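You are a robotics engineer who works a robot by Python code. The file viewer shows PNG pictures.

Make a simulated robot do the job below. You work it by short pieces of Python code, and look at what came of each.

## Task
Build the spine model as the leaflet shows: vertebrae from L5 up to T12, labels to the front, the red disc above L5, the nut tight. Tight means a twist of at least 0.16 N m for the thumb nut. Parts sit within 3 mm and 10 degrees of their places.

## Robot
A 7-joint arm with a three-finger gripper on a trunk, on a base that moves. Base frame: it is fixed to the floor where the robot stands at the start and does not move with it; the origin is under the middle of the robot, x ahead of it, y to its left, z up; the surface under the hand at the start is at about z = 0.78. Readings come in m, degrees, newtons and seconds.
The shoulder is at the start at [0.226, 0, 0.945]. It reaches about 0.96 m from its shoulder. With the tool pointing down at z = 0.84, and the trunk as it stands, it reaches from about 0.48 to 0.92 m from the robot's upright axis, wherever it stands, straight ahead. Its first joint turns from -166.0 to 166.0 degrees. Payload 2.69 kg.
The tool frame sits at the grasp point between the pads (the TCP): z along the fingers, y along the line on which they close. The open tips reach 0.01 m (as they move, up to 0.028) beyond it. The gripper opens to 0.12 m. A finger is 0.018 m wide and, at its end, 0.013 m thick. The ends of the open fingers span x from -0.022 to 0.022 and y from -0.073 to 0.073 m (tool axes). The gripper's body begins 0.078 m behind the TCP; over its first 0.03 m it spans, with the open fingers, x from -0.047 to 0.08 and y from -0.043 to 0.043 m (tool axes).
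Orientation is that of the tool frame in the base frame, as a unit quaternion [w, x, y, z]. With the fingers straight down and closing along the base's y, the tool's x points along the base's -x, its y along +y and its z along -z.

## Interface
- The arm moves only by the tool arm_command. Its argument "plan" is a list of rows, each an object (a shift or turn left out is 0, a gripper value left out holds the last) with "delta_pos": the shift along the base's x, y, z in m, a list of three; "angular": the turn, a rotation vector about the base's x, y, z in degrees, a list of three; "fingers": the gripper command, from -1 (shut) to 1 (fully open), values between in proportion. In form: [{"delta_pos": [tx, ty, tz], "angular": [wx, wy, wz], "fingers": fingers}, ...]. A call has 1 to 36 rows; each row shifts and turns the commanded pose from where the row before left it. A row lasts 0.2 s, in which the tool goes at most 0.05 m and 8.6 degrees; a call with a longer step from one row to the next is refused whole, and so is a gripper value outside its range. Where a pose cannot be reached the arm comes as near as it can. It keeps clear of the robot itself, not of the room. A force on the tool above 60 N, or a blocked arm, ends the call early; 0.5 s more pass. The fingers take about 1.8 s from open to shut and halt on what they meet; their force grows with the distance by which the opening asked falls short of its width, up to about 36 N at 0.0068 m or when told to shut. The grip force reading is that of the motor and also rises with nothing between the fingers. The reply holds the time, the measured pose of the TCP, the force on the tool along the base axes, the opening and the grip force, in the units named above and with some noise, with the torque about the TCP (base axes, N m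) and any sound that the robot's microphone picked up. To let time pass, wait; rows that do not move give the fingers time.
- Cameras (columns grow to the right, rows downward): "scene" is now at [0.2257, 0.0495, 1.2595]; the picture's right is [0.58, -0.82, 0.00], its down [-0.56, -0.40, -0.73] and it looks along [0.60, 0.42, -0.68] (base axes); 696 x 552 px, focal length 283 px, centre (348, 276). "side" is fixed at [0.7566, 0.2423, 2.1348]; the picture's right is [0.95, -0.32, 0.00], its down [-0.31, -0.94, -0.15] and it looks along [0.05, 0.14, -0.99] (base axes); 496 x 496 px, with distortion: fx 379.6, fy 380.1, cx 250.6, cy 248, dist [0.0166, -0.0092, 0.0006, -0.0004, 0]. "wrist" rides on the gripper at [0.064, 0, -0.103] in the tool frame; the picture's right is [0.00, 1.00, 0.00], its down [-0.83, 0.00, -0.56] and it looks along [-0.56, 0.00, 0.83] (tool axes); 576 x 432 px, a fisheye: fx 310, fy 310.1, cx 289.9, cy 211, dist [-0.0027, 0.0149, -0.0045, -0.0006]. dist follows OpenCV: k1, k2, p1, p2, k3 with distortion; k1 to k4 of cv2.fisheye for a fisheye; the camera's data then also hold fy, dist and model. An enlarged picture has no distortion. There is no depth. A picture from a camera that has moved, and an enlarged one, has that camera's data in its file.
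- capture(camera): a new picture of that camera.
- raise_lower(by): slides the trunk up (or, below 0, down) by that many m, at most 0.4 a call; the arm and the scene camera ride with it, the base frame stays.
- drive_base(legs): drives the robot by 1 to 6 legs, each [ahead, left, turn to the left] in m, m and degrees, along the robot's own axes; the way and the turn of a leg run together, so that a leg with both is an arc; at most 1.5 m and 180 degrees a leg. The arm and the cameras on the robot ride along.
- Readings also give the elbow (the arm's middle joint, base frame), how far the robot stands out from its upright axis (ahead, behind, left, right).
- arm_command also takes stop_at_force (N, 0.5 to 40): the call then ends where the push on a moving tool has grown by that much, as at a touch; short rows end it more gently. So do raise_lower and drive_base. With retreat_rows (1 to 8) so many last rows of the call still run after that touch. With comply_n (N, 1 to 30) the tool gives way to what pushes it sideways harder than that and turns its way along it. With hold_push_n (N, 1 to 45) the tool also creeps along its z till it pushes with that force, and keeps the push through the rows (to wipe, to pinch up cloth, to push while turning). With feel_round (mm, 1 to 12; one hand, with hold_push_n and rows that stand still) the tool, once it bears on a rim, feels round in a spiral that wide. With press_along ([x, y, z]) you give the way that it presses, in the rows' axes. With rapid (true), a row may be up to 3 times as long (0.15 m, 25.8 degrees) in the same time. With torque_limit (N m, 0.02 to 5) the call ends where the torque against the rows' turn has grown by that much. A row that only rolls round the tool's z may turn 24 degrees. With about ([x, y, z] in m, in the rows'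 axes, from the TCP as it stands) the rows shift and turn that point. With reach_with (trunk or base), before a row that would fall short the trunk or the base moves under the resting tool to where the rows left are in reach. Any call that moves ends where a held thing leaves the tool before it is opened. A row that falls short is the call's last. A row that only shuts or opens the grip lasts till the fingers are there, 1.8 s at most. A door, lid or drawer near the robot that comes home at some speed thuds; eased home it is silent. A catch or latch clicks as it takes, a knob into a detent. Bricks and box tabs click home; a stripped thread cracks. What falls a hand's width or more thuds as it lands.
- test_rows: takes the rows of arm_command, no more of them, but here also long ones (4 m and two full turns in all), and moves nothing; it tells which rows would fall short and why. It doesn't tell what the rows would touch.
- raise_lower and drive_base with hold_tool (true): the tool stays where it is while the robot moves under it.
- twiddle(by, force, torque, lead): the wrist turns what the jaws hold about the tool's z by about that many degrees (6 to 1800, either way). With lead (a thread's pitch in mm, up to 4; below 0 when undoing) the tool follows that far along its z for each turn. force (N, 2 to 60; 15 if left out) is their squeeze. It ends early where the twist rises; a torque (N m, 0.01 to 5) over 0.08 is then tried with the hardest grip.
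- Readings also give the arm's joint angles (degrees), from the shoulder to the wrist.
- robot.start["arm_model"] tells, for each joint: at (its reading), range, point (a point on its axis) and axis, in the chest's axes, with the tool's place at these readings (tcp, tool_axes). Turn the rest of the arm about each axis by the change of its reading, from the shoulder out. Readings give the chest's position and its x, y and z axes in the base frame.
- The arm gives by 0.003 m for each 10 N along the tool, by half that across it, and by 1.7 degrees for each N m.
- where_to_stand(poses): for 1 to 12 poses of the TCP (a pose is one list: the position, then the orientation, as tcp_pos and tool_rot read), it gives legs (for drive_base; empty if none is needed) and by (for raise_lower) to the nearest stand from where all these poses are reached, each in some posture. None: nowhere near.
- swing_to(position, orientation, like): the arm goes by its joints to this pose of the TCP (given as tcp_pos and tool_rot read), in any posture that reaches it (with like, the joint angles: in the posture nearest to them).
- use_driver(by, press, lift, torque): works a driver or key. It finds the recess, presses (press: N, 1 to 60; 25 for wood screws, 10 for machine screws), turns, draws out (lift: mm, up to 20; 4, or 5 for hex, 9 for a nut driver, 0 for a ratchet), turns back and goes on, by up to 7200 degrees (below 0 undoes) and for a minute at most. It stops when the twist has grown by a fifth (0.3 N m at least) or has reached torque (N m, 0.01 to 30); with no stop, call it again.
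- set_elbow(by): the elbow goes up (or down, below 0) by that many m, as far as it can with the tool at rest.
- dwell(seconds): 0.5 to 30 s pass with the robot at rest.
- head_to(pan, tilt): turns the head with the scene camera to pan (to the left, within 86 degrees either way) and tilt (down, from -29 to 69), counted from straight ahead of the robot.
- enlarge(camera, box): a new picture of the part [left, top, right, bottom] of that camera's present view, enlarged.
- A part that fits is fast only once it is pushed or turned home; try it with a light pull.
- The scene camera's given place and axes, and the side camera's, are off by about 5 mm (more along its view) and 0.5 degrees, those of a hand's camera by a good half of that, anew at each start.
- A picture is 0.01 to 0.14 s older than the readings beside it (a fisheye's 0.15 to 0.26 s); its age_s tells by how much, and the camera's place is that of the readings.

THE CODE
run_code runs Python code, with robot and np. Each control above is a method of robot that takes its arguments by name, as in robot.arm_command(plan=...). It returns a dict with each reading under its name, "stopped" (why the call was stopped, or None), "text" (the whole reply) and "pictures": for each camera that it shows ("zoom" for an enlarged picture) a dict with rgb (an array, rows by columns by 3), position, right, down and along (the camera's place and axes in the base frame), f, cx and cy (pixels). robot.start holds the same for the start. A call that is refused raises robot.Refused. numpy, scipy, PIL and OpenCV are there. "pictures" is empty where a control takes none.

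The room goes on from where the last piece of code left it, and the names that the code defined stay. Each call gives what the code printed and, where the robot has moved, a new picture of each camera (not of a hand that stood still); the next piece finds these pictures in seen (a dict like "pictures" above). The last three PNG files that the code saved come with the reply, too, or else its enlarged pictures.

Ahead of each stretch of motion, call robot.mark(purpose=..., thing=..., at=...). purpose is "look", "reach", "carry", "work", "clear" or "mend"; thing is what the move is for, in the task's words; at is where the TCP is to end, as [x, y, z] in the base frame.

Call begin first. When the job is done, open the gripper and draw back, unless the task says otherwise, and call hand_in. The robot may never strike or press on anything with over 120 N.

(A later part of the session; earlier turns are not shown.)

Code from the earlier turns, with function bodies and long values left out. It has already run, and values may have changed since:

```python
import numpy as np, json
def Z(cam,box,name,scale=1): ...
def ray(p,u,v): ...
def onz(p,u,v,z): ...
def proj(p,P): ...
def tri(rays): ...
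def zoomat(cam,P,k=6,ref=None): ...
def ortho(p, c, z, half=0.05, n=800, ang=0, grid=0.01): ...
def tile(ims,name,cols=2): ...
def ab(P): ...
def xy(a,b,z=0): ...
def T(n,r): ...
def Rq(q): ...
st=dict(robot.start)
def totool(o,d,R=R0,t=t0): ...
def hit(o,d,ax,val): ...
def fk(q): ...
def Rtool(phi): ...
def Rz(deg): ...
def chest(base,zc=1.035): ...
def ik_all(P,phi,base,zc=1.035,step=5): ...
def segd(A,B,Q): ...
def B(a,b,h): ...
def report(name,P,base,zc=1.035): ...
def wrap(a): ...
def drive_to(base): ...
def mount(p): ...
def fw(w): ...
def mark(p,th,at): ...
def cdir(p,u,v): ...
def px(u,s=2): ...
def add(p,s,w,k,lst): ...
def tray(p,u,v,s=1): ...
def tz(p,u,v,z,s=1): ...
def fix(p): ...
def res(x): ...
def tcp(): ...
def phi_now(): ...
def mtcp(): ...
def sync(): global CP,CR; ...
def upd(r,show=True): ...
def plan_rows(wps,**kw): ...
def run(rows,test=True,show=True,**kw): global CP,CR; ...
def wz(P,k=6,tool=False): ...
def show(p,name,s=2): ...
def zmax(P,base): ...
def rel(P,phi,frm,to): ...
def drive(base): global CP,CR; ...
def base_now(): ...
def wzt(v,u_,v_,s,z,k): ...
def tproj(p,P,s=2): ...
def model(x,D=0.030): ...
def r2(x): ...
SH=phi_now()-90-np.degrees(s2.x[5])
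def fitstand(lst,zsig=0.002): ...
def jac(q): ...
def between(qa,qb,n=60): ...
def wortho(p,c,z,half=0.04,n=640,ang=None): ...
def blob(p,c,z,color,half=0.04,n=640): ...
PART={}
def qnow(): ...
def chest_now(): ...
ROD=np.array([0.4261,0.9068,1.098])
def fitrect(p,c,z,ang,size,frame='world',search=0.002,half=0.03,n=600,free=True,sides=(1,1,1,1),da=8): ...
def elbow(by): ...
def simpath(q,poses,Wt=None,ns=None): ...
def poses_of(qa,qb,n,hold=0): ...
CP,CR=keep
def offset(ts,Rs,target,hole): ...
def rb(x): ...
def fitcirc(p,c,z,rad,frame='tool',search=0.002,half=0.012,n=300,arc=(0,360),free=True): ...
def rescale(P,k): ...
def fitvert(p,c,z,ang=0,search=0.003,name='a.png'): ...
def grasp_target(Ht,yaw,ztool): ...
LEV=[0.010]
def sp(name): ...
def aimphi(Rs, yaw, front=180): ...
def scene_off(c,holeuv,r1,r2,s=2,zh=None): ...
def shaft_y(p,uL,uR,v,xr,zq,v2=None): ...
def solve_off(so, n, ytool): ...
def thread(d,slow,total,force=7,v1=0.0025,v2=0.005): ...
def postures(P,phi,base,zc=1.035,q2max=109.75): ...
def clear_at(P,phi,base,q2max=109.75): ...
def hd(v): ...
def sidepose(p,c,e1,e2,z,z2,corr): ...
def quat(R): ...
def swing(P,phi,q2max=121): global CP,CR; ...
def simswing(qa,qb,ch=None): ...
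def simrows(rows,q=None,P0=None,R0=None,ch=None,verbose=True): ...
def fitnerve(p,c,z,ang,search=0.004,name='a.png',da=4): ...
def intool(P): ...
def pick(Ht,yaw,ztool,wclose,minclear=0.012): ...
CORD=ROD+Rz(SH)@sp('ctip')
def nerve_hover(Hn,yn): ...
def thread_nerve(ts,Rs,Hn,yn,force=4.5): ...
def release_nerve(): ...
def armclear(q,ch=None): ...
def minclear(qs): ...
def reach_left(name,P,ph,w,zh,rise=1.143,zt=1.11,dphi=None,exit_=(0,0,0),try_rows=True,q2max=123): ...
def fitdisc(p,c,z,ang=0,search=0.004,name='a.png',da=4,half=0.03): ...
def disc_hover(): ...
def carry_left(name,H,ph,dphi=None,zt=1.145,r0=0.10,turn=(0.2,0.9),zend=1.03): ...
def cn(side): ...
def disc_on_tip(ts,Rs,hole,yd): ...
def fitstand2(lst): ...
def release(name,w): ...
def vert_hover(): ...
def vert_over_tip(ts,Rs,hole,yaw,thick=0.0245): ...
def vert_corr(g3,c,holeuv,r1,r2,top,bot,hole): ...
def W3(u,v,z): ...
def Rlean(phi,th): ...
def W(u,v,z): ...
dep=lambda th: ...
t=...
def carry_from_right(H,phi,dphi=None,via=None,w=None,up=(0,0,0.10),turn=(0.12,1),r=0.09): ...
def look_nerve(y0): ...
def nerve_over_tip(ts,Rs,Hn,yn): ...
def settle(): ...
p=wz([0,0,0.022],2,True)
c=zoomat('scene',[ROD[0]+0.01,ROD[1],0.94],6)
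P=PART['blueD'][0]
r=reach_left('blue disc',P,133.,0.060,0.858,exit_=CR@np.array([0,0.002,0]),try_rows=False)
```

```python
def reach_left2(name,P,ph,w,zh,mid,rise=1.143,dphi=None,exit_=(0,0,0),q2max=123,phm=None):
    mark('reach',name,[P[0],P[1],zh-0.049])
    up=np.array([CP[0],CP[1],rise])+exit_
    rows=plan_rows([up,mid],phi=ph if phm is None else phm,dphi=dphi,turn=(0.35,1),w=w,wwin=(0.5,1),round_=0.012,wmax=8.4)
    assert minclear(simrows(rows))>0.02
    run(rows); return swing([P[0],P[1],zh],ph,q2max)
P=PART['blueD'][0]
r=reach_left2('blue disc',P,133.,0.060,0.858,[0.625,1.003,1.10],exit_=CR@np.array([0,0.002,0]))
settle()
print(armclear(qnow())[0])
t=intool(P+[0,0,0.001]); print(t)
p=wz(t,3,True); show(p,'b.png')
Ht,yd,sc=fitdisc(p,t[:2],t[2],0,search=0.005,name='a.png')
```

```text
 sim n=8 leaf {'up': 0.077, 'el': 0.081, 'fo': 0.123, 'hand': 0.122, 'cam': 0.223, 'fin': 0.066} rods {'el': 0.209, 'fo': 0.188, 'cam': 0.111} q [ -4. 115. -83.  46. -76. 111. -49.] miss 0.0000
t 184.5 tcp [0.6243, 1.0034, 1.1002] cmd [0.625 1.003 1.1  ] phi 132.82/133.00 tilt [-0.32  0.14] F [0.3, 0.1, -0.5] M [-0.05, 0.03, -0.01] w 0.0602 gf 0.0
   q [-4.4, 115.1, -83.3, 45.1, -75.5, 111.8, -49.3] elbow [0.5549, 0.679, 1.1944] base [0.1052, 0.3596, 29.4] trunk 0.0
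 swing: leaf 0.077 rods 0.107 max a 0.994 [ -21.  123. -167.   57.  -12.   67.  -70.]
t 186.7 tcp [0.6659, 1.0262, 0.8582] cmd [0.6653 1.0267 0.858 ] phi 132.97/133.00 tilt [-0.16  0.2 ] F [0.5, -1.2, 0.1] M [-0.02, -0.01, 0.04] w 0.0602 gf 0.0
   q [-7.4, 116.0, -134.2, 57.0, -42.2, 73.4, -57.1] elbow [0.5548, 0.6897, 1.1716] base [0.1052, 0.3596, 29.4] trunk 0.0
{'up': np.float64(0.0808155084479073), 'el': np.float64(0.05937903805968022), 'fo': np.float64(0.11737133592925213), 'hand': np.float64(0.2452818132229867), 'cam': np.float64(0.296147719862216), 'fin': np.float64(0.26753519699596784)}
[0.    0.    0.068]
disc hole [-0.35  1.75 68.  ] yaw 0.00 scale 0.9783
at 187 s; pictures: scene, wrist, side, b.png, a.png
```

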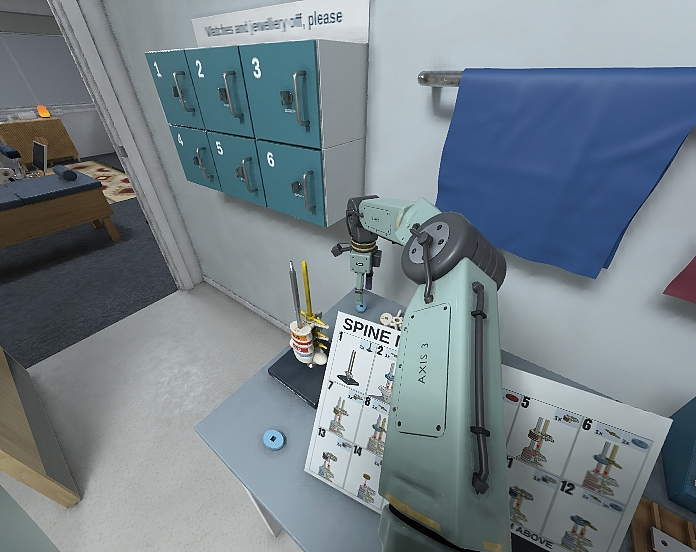

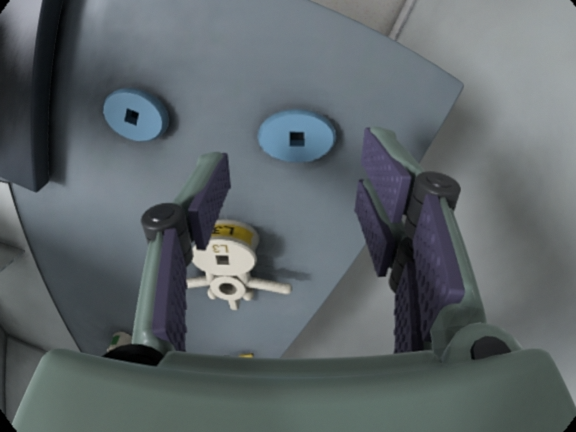

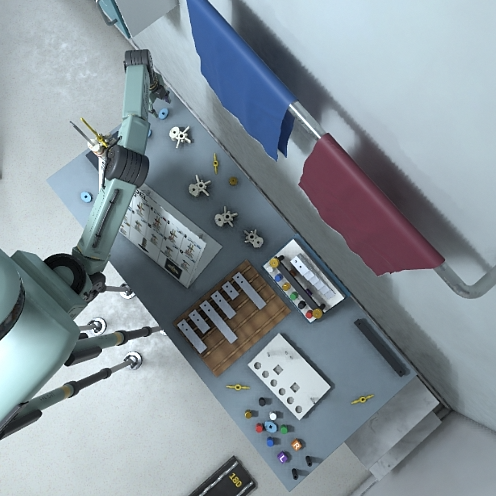

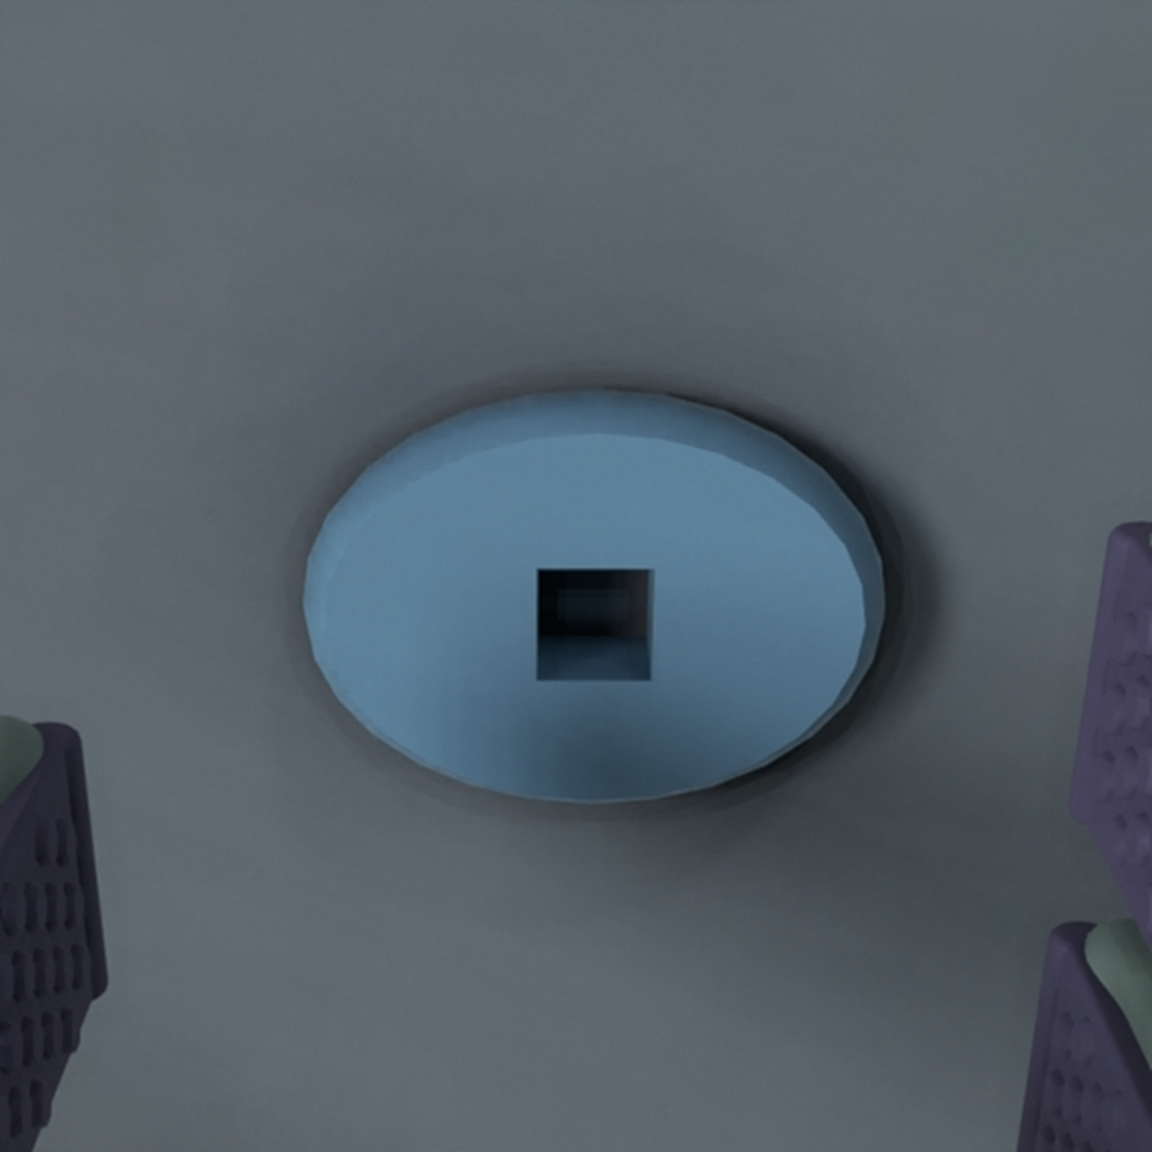

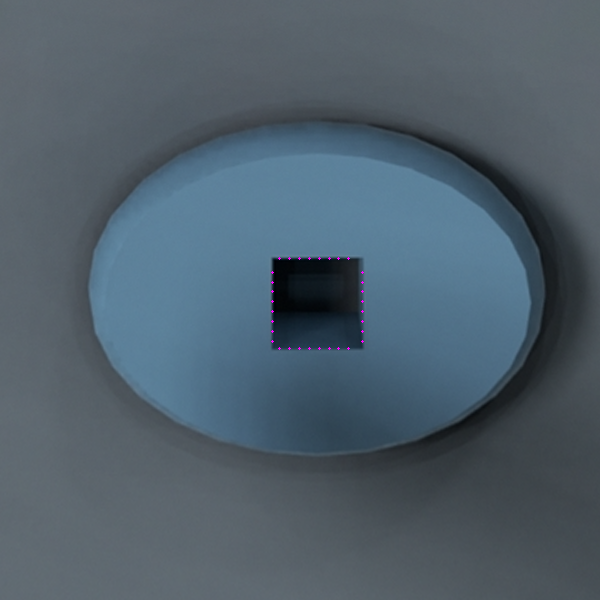

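```python
r=pick(Ht,yd,0.020,0.041)
print(r['text'][:400])
assert 0.040<st['opening']<0.047 if 'opening' in st else True
```

```text
sim n=9 leaf {'up': 0.032, 'el': 0.015, 'fo': 0.074, 'hand': 0.246, 'cam': 0.297, 'fin': 0.269} rods {'el': 0.191, 'fo': 0.14, 'cam': 0.203} q [  -3.  107. -121.   57.  -58.   75.  -52.] miss 0.0000
t 189.5 tcp [0.6653, 1.0287, 0.8094] cmd [0.6661 1.0284 0.81  ] phi 132.97/133.00 tilt [-0.11  0.05] F [-0.5, 0.2, -0.1] M [0.02, -0.03, 0.0] w 0.0458 gf 20.7
   q [-4.8, 108.6, -126.2, 57.5, -53.1, 72.5, -53.2] elbow [0.5743, 0.6909, 1.1325] base [0.1052, 0.3596, 29.4] trunk 0.0
    {'mean force': [-0.03, -0.08, -0.05]}
time: 189.5
tcp_pos: [0.6653, 1.0287, 0.8094]
tool_rot: [-0.001, 0.399, 0.917, 0.0]
wrist_force: [-0.5, 0.2, -0.1]
mean force: [-0.03, -0.08, -0.05]
moment: [0.02, -0.03, 0.0]
width: 0.0458
gripper_force: 20.7
joint angles: [-4.8, 108.6, -126.2, 57.5, -53.1, 72.5, -53.2]
elbow: [0.5743, 0.6909, 1.1325]
joints allow a turn about the tool's z of: [230.0, -120.0]
trunk travel left (down, up): [-0.613
at 190 s; pictures: scene, wrist, side
```

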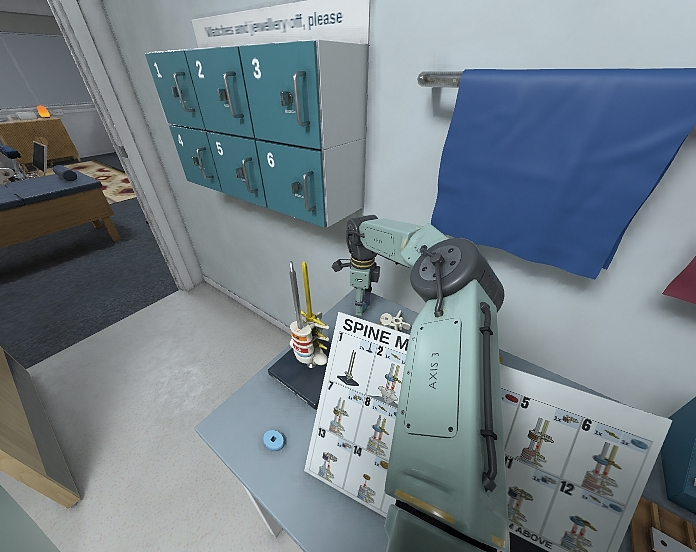

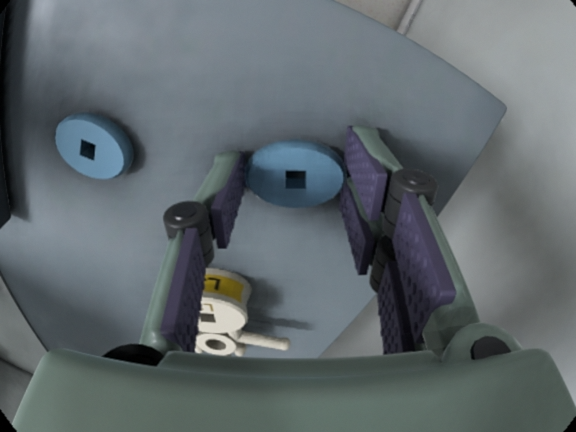

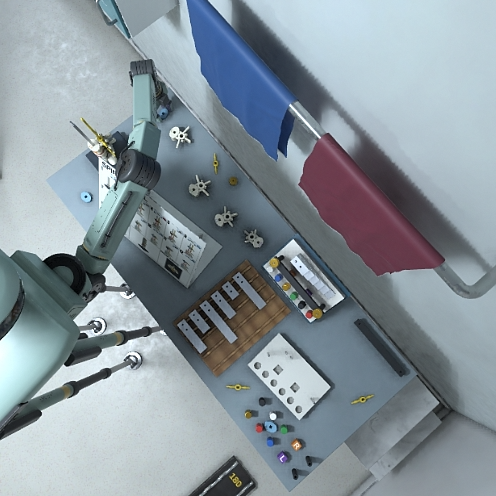

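```python
H=disc_hover()
mark('carry','blue disc',[ROD[0],ROD[1],1.03])
rows=plan_rows([[CP[0]-0.005,CP[1]-0.003,0.92],[0.565,0.975,1.147],H+[0.035,0.017,0.004],H],phi=SH,turn=(0.12,0.92),round_=[0.06,0.07,0.02],wmax=8.4)+[{},{}]
qs=simrows(rows); print(minclear(qs), len(rows))
Tp=np.array([chest_now()[0]+chest_now()[1]@fk(q)[0] for q in qs]); print(np.c_[np.linalg.norm(Tp[:,:2]-CORD[:2],axis=1),Tp[:,2]][-22::2])
assert minclear(qs)>0.01
run(rows)
e1=wz([0.0,0,0.02],3,True); hole,yd,sc=fitdisc(e1,[0,0],0.020,0,search=0.003,name='b.png')
e2=wz([0.018,0,0.06],3,True); show(e2,'a.png')
```

```text
sim n=22 leaf {'up': 0.043, 'el': 0.023, 'fo': 0.084, 'hand': 0.155, 'cam': 0.224, 'fin': 0.081} rods {'el': 0.195, 'fo': 0.146, 'cam': 0.137} q [  9. 122. -68.  90. -56. 109. 102.] miss 0.0000
0.023491635429316447 22
[[0.1241 1.1208]
 [0.0965 1.1374]
 [0.0649 1.144 ]
 [0.0325 1.1445]
 [0.0055 1.1437]
 [0.02   1.1423]
 [0.0346 1.1409]
 [0.042  1.1401]
 [0.0438 1.1399]
 [0.0438 1.1399]
 [0.0438 1.1399]]
t 194.0 tcp [0.4162, 0.9023, 1.142] cmd [0.4149 0.9025 1.141 ] phi 21.09/20.96 tilt [-0.02  0.11] F [-1.1, -0.3, -0.7] M [-0.02, 0.0, 0.0] w 0.0458 gf 21.0
   q [8.3, 121.3, -66.8, 89.2, -56.6, 110.0, 102.1] elbow [0.5719, 0.6097, 1.235] base [0.1052, 0.3596, 29.4] trunk 0.0
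    {'mean force': [0.67, -0.2, 0.49]}
disc hole [-1.85  0.35 20.  ] yaw -0.00 scale 1.0000
at 194 s; pictures: scene, wrist, side, b.png, a.png
```

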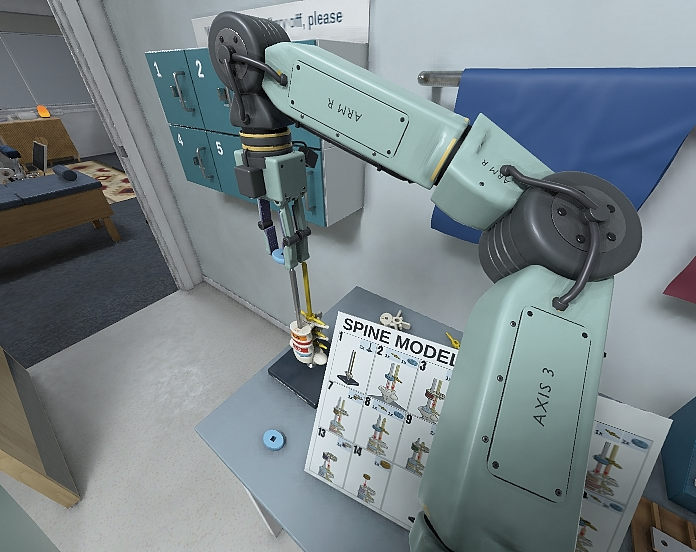

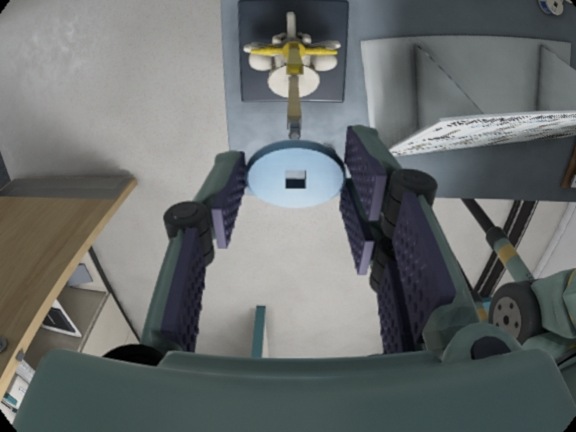

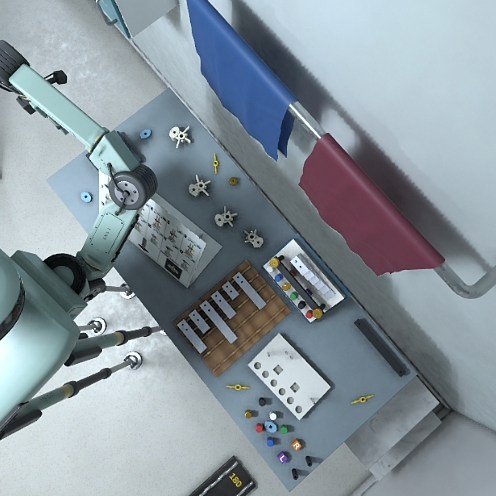

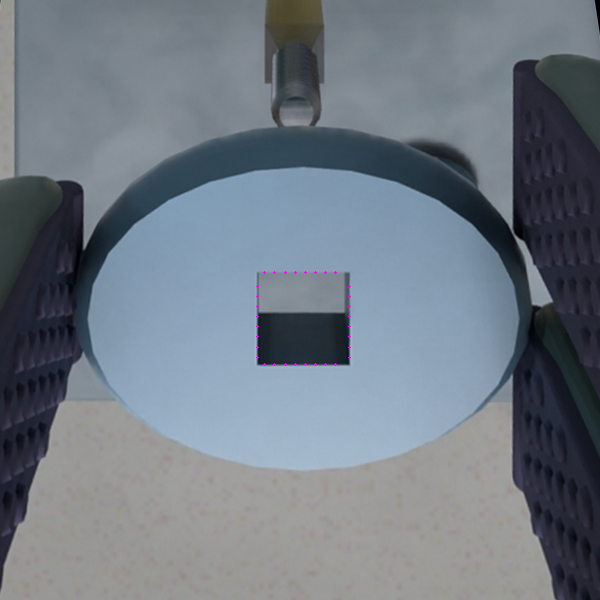

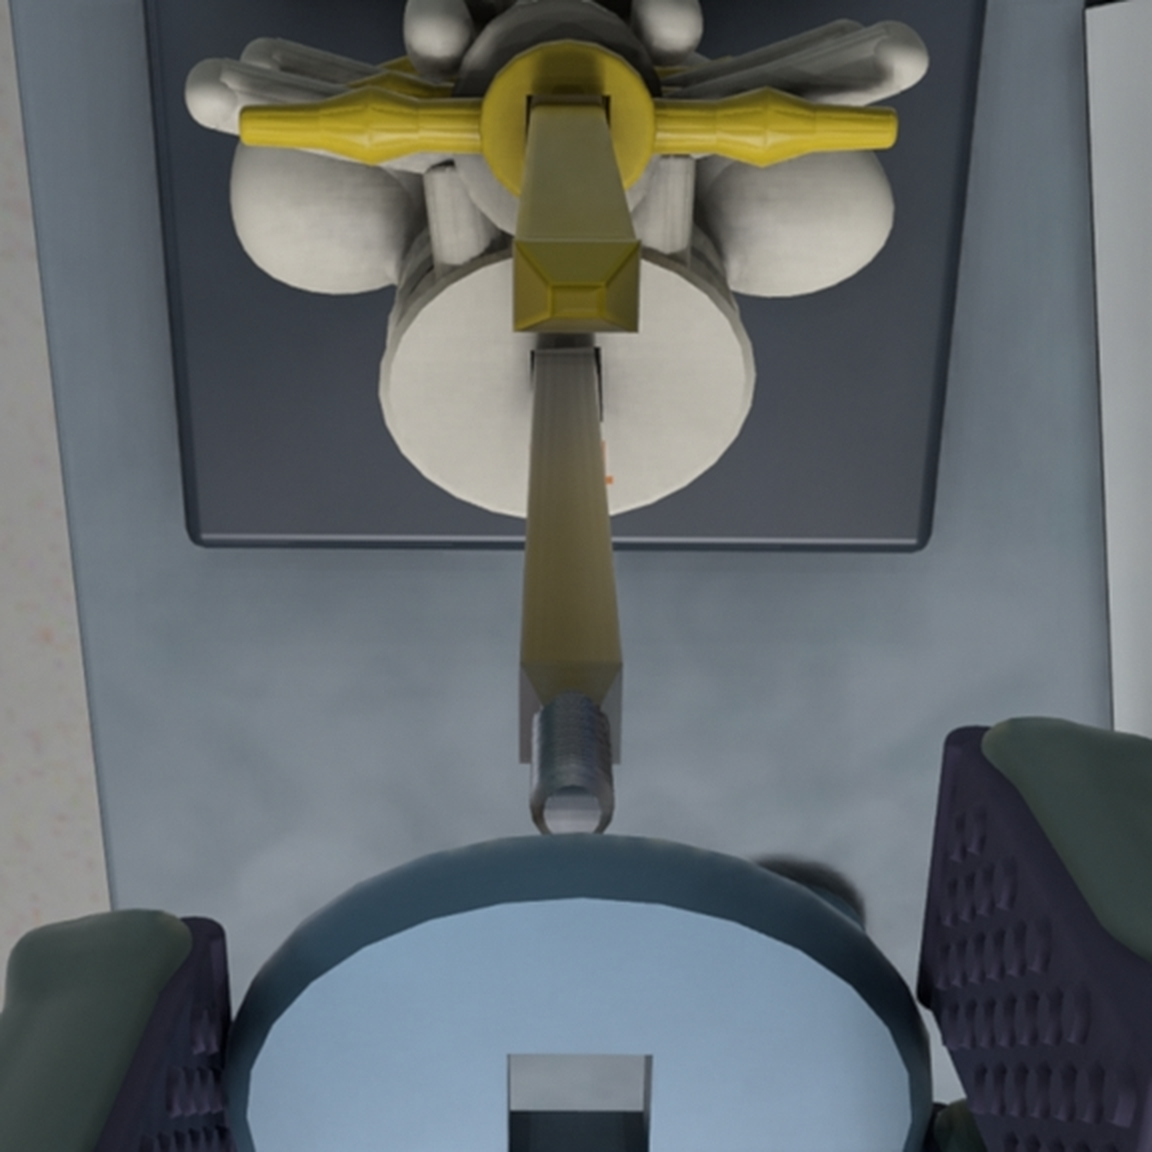

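```python
ts,Rs=fitstand([(e2,'csBL',515,241),(e2,'csBR',640,241),(e2,'csFL',514,331),(e2,'csFR',638,332),(e2,'rsBL',521,663),(e2,'rsBR',622,663),(e2,'rsFL',520,762),(e2,'rsFR',621,763),(e2,'tip',572,810),(e2,'ctip',578,301),(e2,'rtBL',537,349),(e2,'rtBR',594,349)],zsig=0.001)
dW=offset(ts,Rs,'tip',hole); print(dW*1000, aimphi(Rs,yd,0))
assert np.linalg.norm(dW[:2]-(ROD-CP-CR@hole)[:2])<0.003
e3=disc_on_tip(ts,Rs,hole,yd)
```

```text
stand in tool [10.4366  0.0326 43.0459] expected [12.  0. 43.] rot deg [-0.259  -0.0728  0.0543] res 0.46 sd [0.0807 0.0568 0.321 ]
[ 11.3457   4.8099 -23.0285] 20.904148184201524
[ 11.3457   4.8099 -23.0285] 20.904148184201524
t 196.3 tcp [0.4253, 0.9076, 1.1182] cmd [0.4262 0.9073 1.117 ] phi 21.09/20.90 tilt [-0.02  0.11] F [-0.5, 0.1, 0.2] M [0.01, 0.0, 0.01] w 0.0458 gf 20.3
   q [9.2, 119.4, -68.5, 91.3, -58.3, 107.9, 101.4] elbow [0.5801, 0.6065, 1.2255] base [0.1052, 0.3596, 29.4] trunk 0.0
at 196 s; pictures: scene, wrist, side, a.png
```

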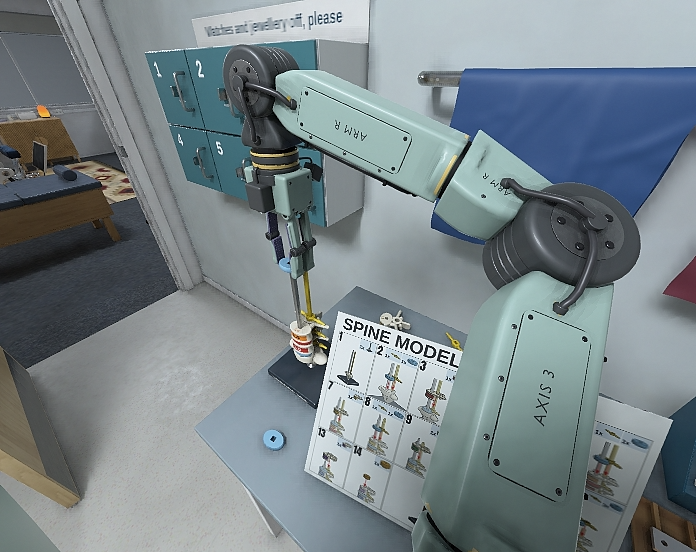

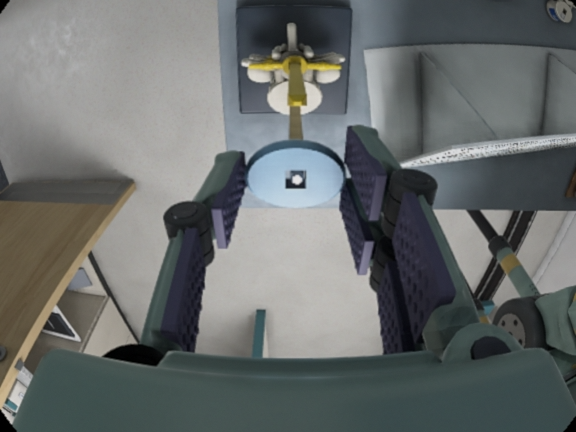

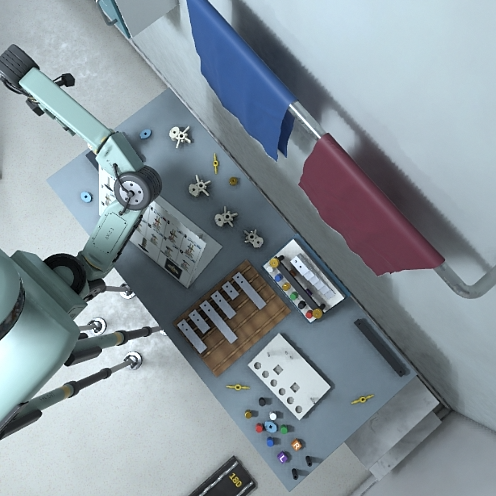

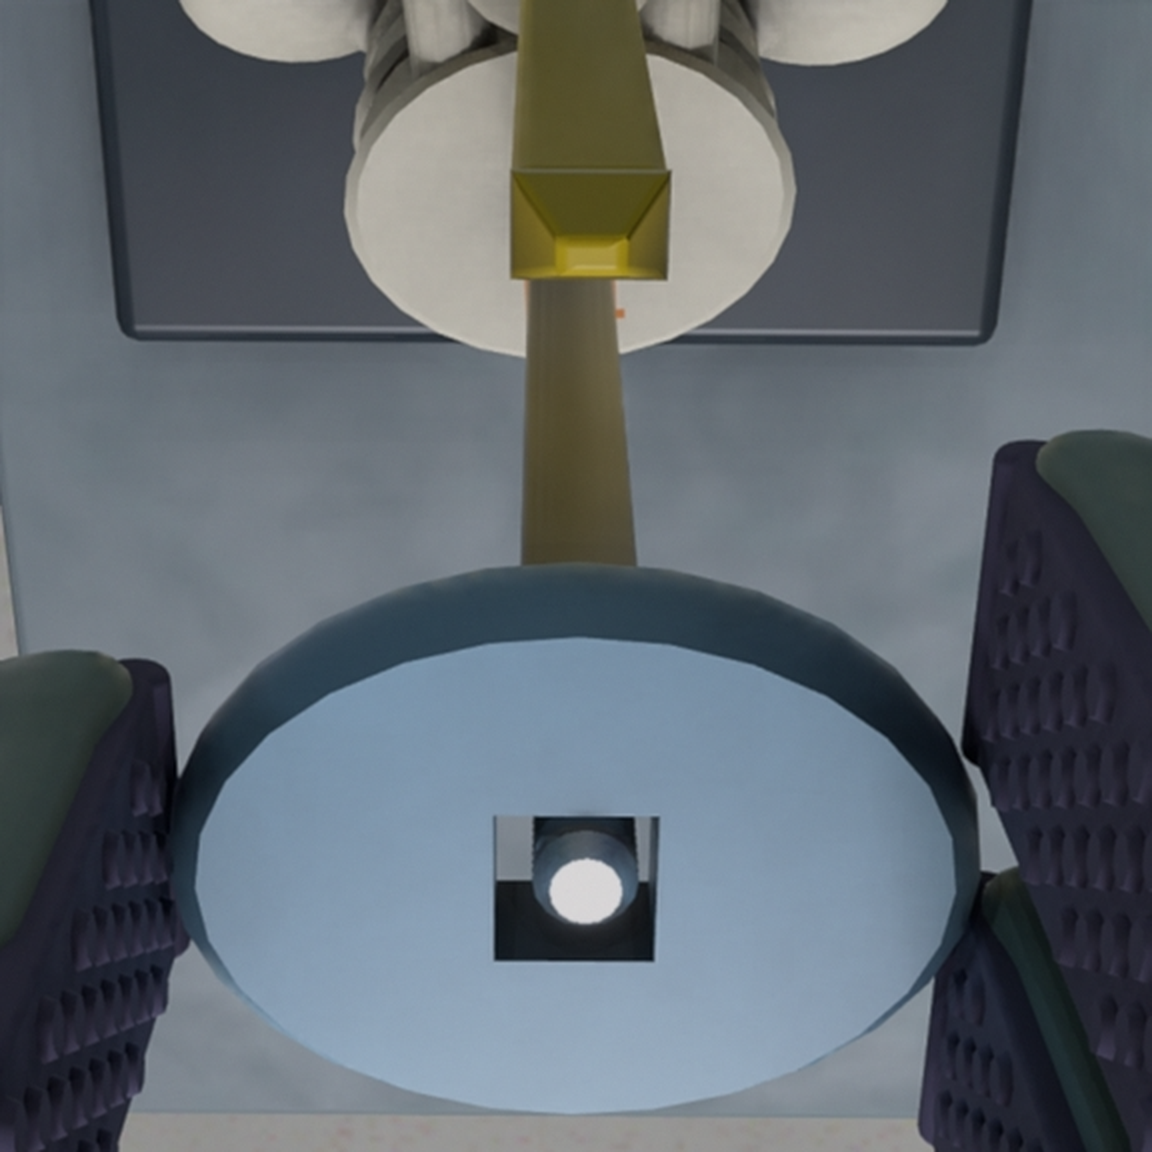

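```python
ts,Rs=fitstand([(e3,'csBL',512,171),(e3,'csBR',671,171),(e3,'csFL',511,279),(e3,'csFR',668,280),(e3,'tip',586,891),(e3,'ctip',591,258)],zsig=0.001)
d=offset(ts,Rs,'tip',hole); print(d*1000,CR.T@d*1000)
assert np.linalg.norm(d[:2])<0.0015
r=thread(d[:2],0.018,CP[2]-1.029,force=8)
```

```text
stand in tool [-1.5037  0.9691 19.108 ] expected [-0.3152  0.4335 18.9715] rot deg [-0.2447  0.3154  0.0232] res 0.47 sd [0.1854 0.0795 0.4227]
[ 0.5506 -0.4564  0.8875] [ 0.3515  0.6228 -0.8875]
 sim n=22 leaf {'up': 0.062, 'el': 0.066, 'fo': 0.118, 'hand': 0.071, 'cam': 0.142, 'fin': 0.057} rods {'el': 0.284, 'fo': 0.123, 'cam': 0.038} q [ 11. 112. -73. 102. -64. 101. 105.] miss 0.0000
t 201.1 tcp [0.4271, 0.9063, 1.0283] cmd [0.4268 0.9069 1.029 ] phi 20.98/20.90 tilt [-0.02  0.11] F [1.1, -0.2, 0.5] M [-0.02, -0.01, -0.02] w 0.0458 gf 20.6
   q [11.7, 112.8, -73.4, 102.0, -63.8, 100.1, 104.6] elbow [0.604, 0.6041, 1.1839] base [0.1052, 0.3596, 29.4] trunk 0.0
at 201 s; pictures: scene, wrist, side
```

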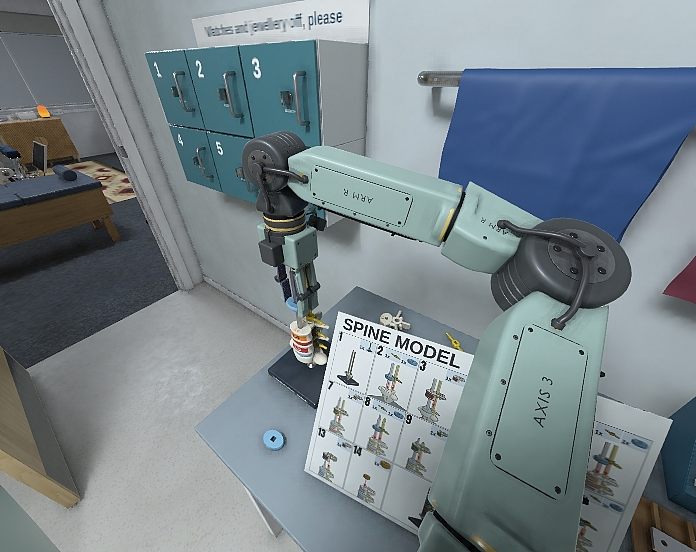

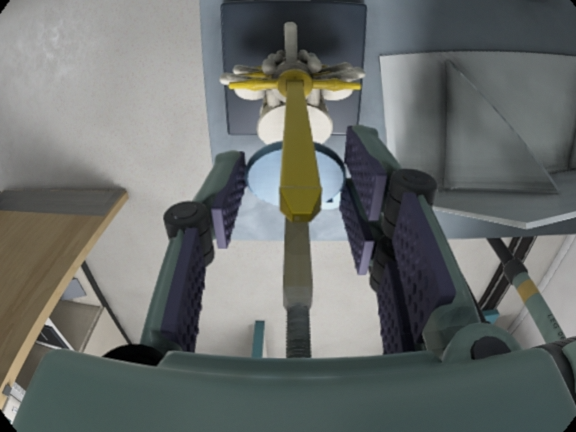

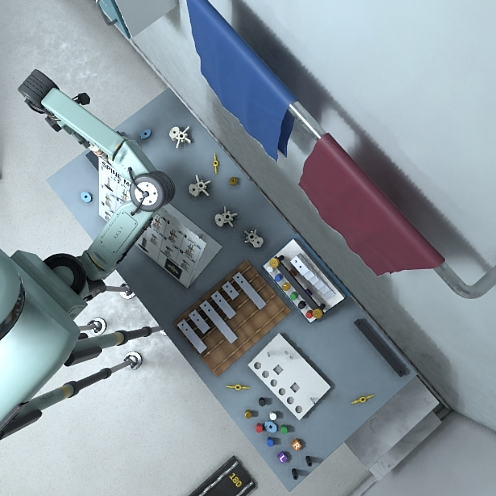

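```python
r=release('blue disc',0.056)
c=zoomat('scene',[ROD[0]+0.01,ROD[1],0.95],6); show(c,'a.png',1.5)
```

```text
t 202.3 tcp [0.4271, 0.9064, 1.0283] cmd [0.4268 0.9069 1.029 ] phi 20.98/20.90 tilt [-0.02  0.11] F [0.0, 0.1, -0.5] M [-0.03, 0.01, 0.01] w 0.0561 gf 0.1
   q [11.7, 112.8, -73.4, 102.0, -63.7, 100.2, 104.6] elbow [0.604, 0.6041, 1.1839] base [0.1052, 0.3596, 29.4] trunk 0.0
    {'mean force': [0.01, -0.14, -0.09]}
at 202 s; pictures: scene, wrist, side, a.png
```

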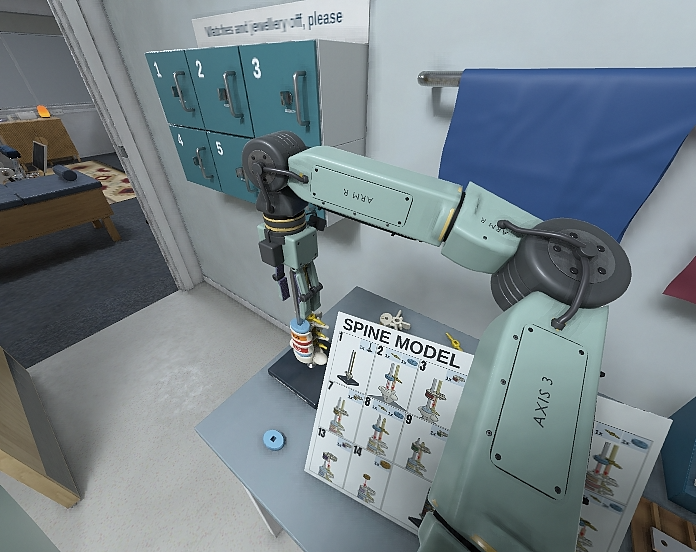

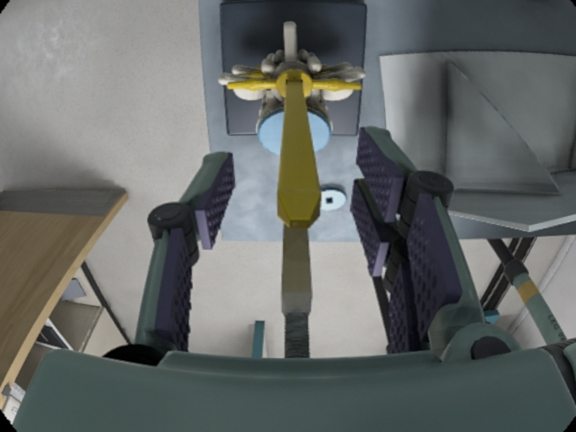

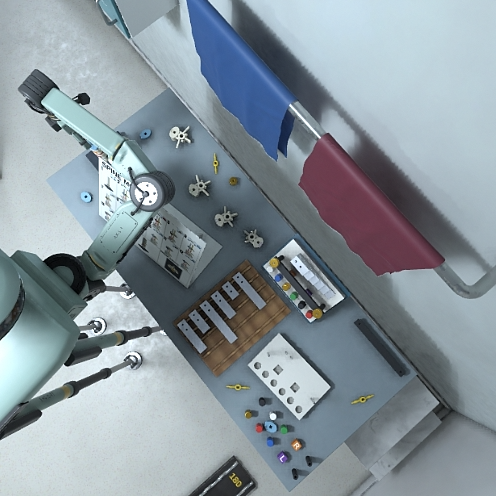

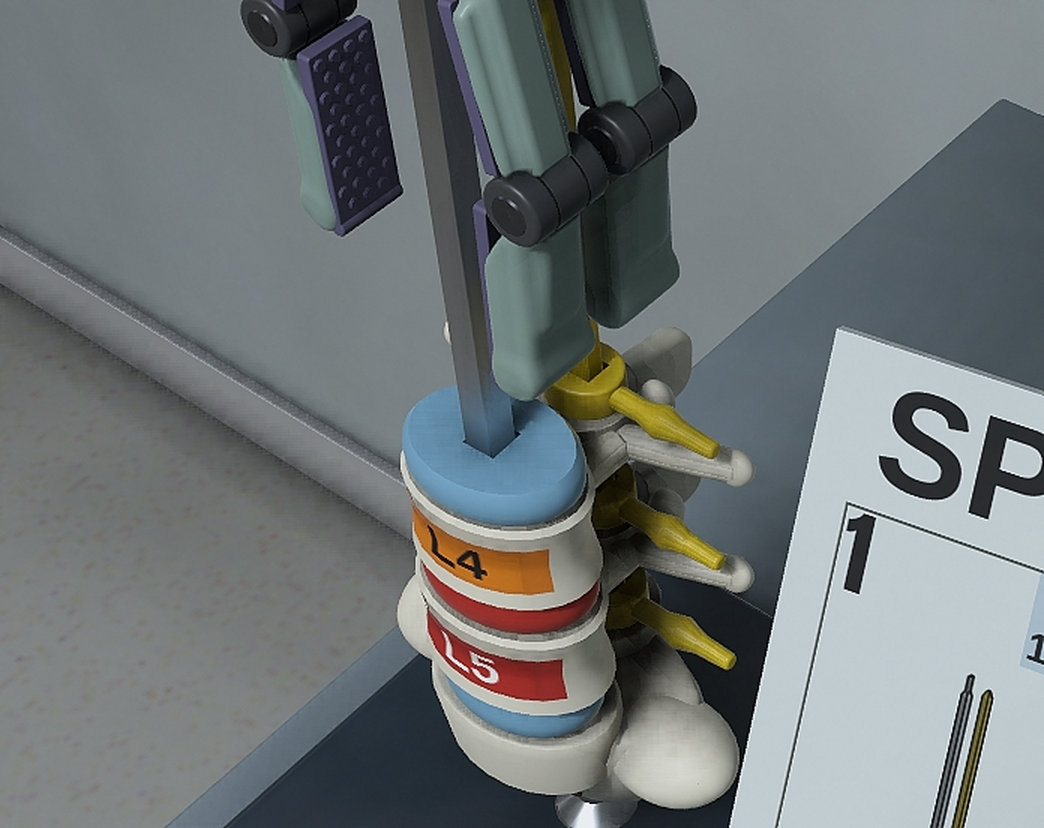

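```python
LEV[0]=0.079
P=PART['L3'][0]
r=reach_left2('vertebra L3',P,134.5,0.064,0.868,[0.645,0.93,1.10])
settle()
print(armclear(qnow())[0])
t=intool([P[0],P[1],0.8044]); print(t)
p=wz(t+[-0.012,0,0],3,True); show(p,'b.png')
Ht,yv=fitvert(p,t[:2],t[2],search=0.005)
```

```text
sim n=25 leaf {'up': 0.063, 'el': 0.066, 'fo': 0.111, 'hand': 0.071, 'cam': 0.142, 'fin': 0.056} rods {'el': 0.282, 'fo': 0.124, 'cam': 0.039} q [ 12. 113. -74.  65. -75. 113. -45.] miss 0.0000
t 207.7 tcp [0.6451, 0.9292, 1.0986] cmd [0.645 0.93  1.1  ] phi 134.61/134.50 tilt [-0.15 -0.06] F [0.6, -0.1, -0.1] M [0.02, 0.0, -0.01] w 0.064 gf 0.0
   q [10.5, 110.1, -70.2, 64.4, -78.7, 115.9, -44.9] elbow [0.6103, 0.6078, 1.1701] base [0.1052, 0.3596, 29.4] trunk 0.0
 swing: leaf 0.055 rods 0.131 max a 0.978 [  10.  122. -124.   78.  -49.   69.  -55.]
t 209.7 tcp [0.6849, 0.9344, 0.868] cmd [0.6842 0.9346 0.868 ] phi 134.82/134.50 tilt [ 0.06 -0.15] F [-0.4, -0.1, -0.1] M [0.0, -0.02, 0.01] w 0.064 gf 0.1
   q [13.2, 117.2, -116.1, 77.7, -56.5, 73.7, -52.1] elbow [0.6116, 0.5911, 1.1894] base [0.1052, 0.3596, 29.4] trunk 0.0
{'up': np.float64(0.0918073897995211), 'el': np.float64(0.0718700682359298), 'fo': np.float64(0.1226019948158462), 'hand': np.float64(0.20265057535756015), 'cam': np.float64(0.23202067392053846), 'fin': np.float64(0.22403425994147752)}
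[0.     0.     0.0636]
hole [-2.169   0.1935 65.4084] yaw 1.86 (square 1.97) side 9.22 canal r 7.02 k 1.0109
at 210 s; pictures: scene, wrist, side, b.png, a.png
```

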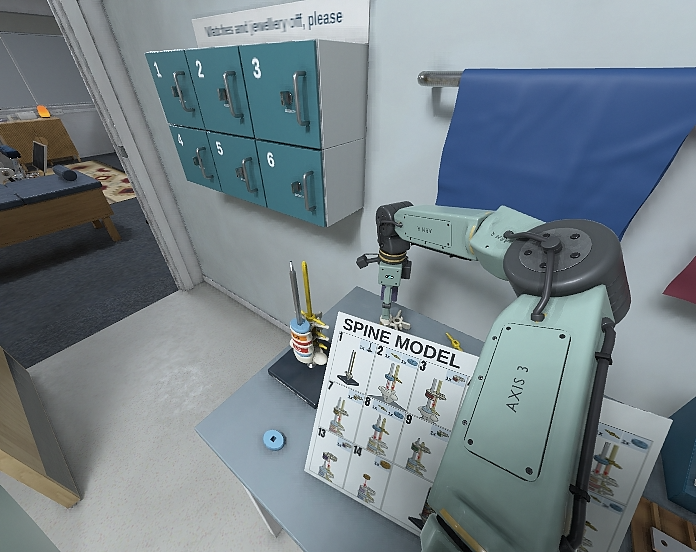

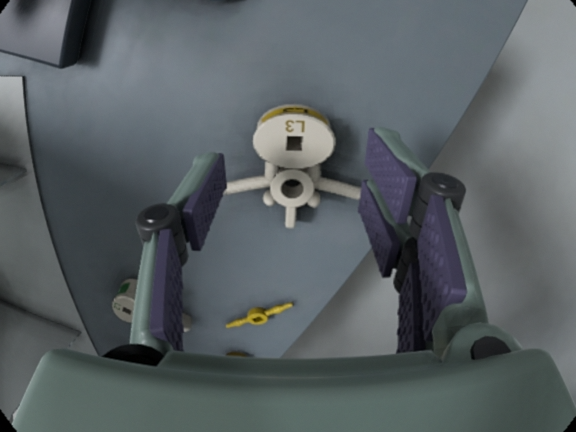

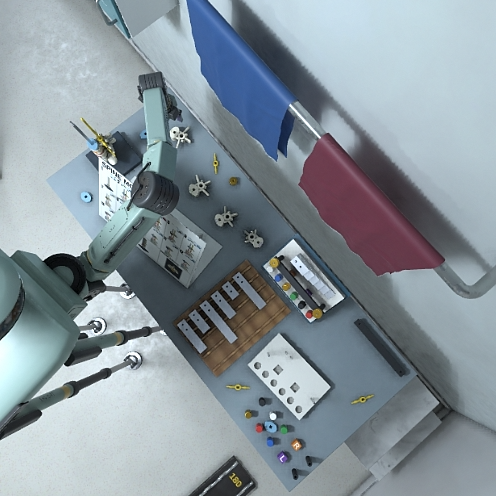

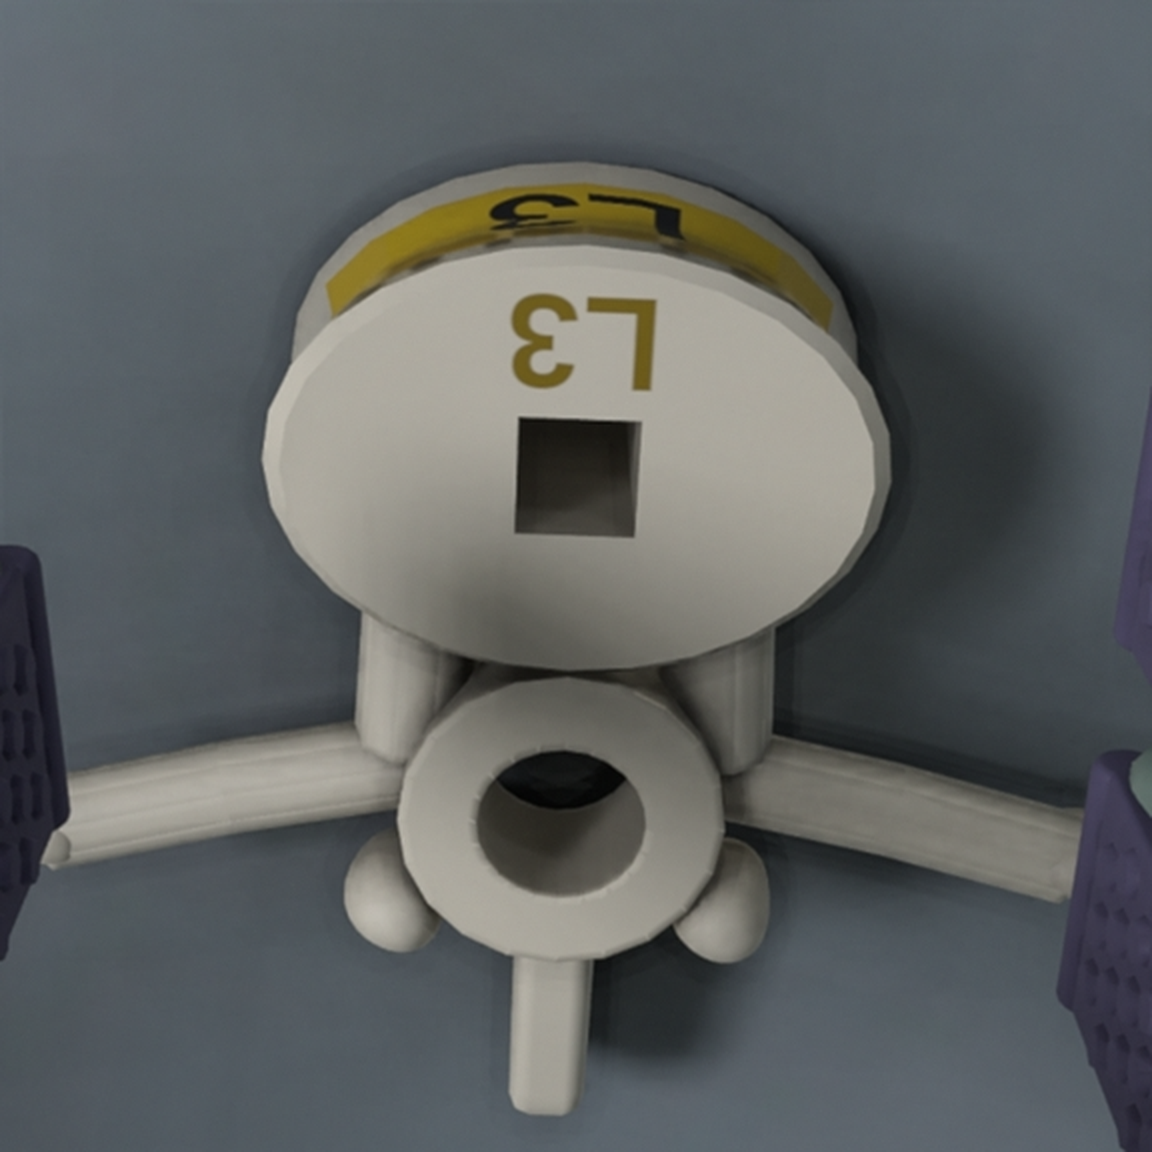

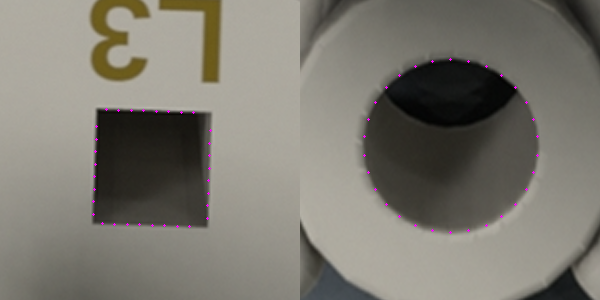

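```python
r=pick(Ht,yv,0.0138,0.0414)
```

```text
sim n=9 leaf {'up': 0.047, 'el': 0.026, 'fo': 0.08, 'hand': 0.203, 'cam': 0.233, 'fin': 0.226} rods {'el': 0.306, 'fo': 0.183, 'cam': 0.168} q [  15.  108. -111.   79.  -67.   74.  -46.] miss 0.0000
t 212.4 tcp [0.6849, 0.9348, 0.8169] cmd [0.6852 0.9339 0.8164] phi 132.72/132.64 tilt [ 0.01 -0.26] F [0.7, -0.1, 0.2] M [-0.03, -0.03, 0.02] w 0.0465 gf 21.2
   q [14.4, 109.2, -112.5, 78.2, -65.7, 73.6, -46.7] elbow [0.6269, 0.5883, 1.1433] base [0.1052, 0.3596, 29.4] trunk 0.0
    {'mean force': [0.09, 0.06, 0.03]}
at 212 s; pictures: scene, wrist, side
```

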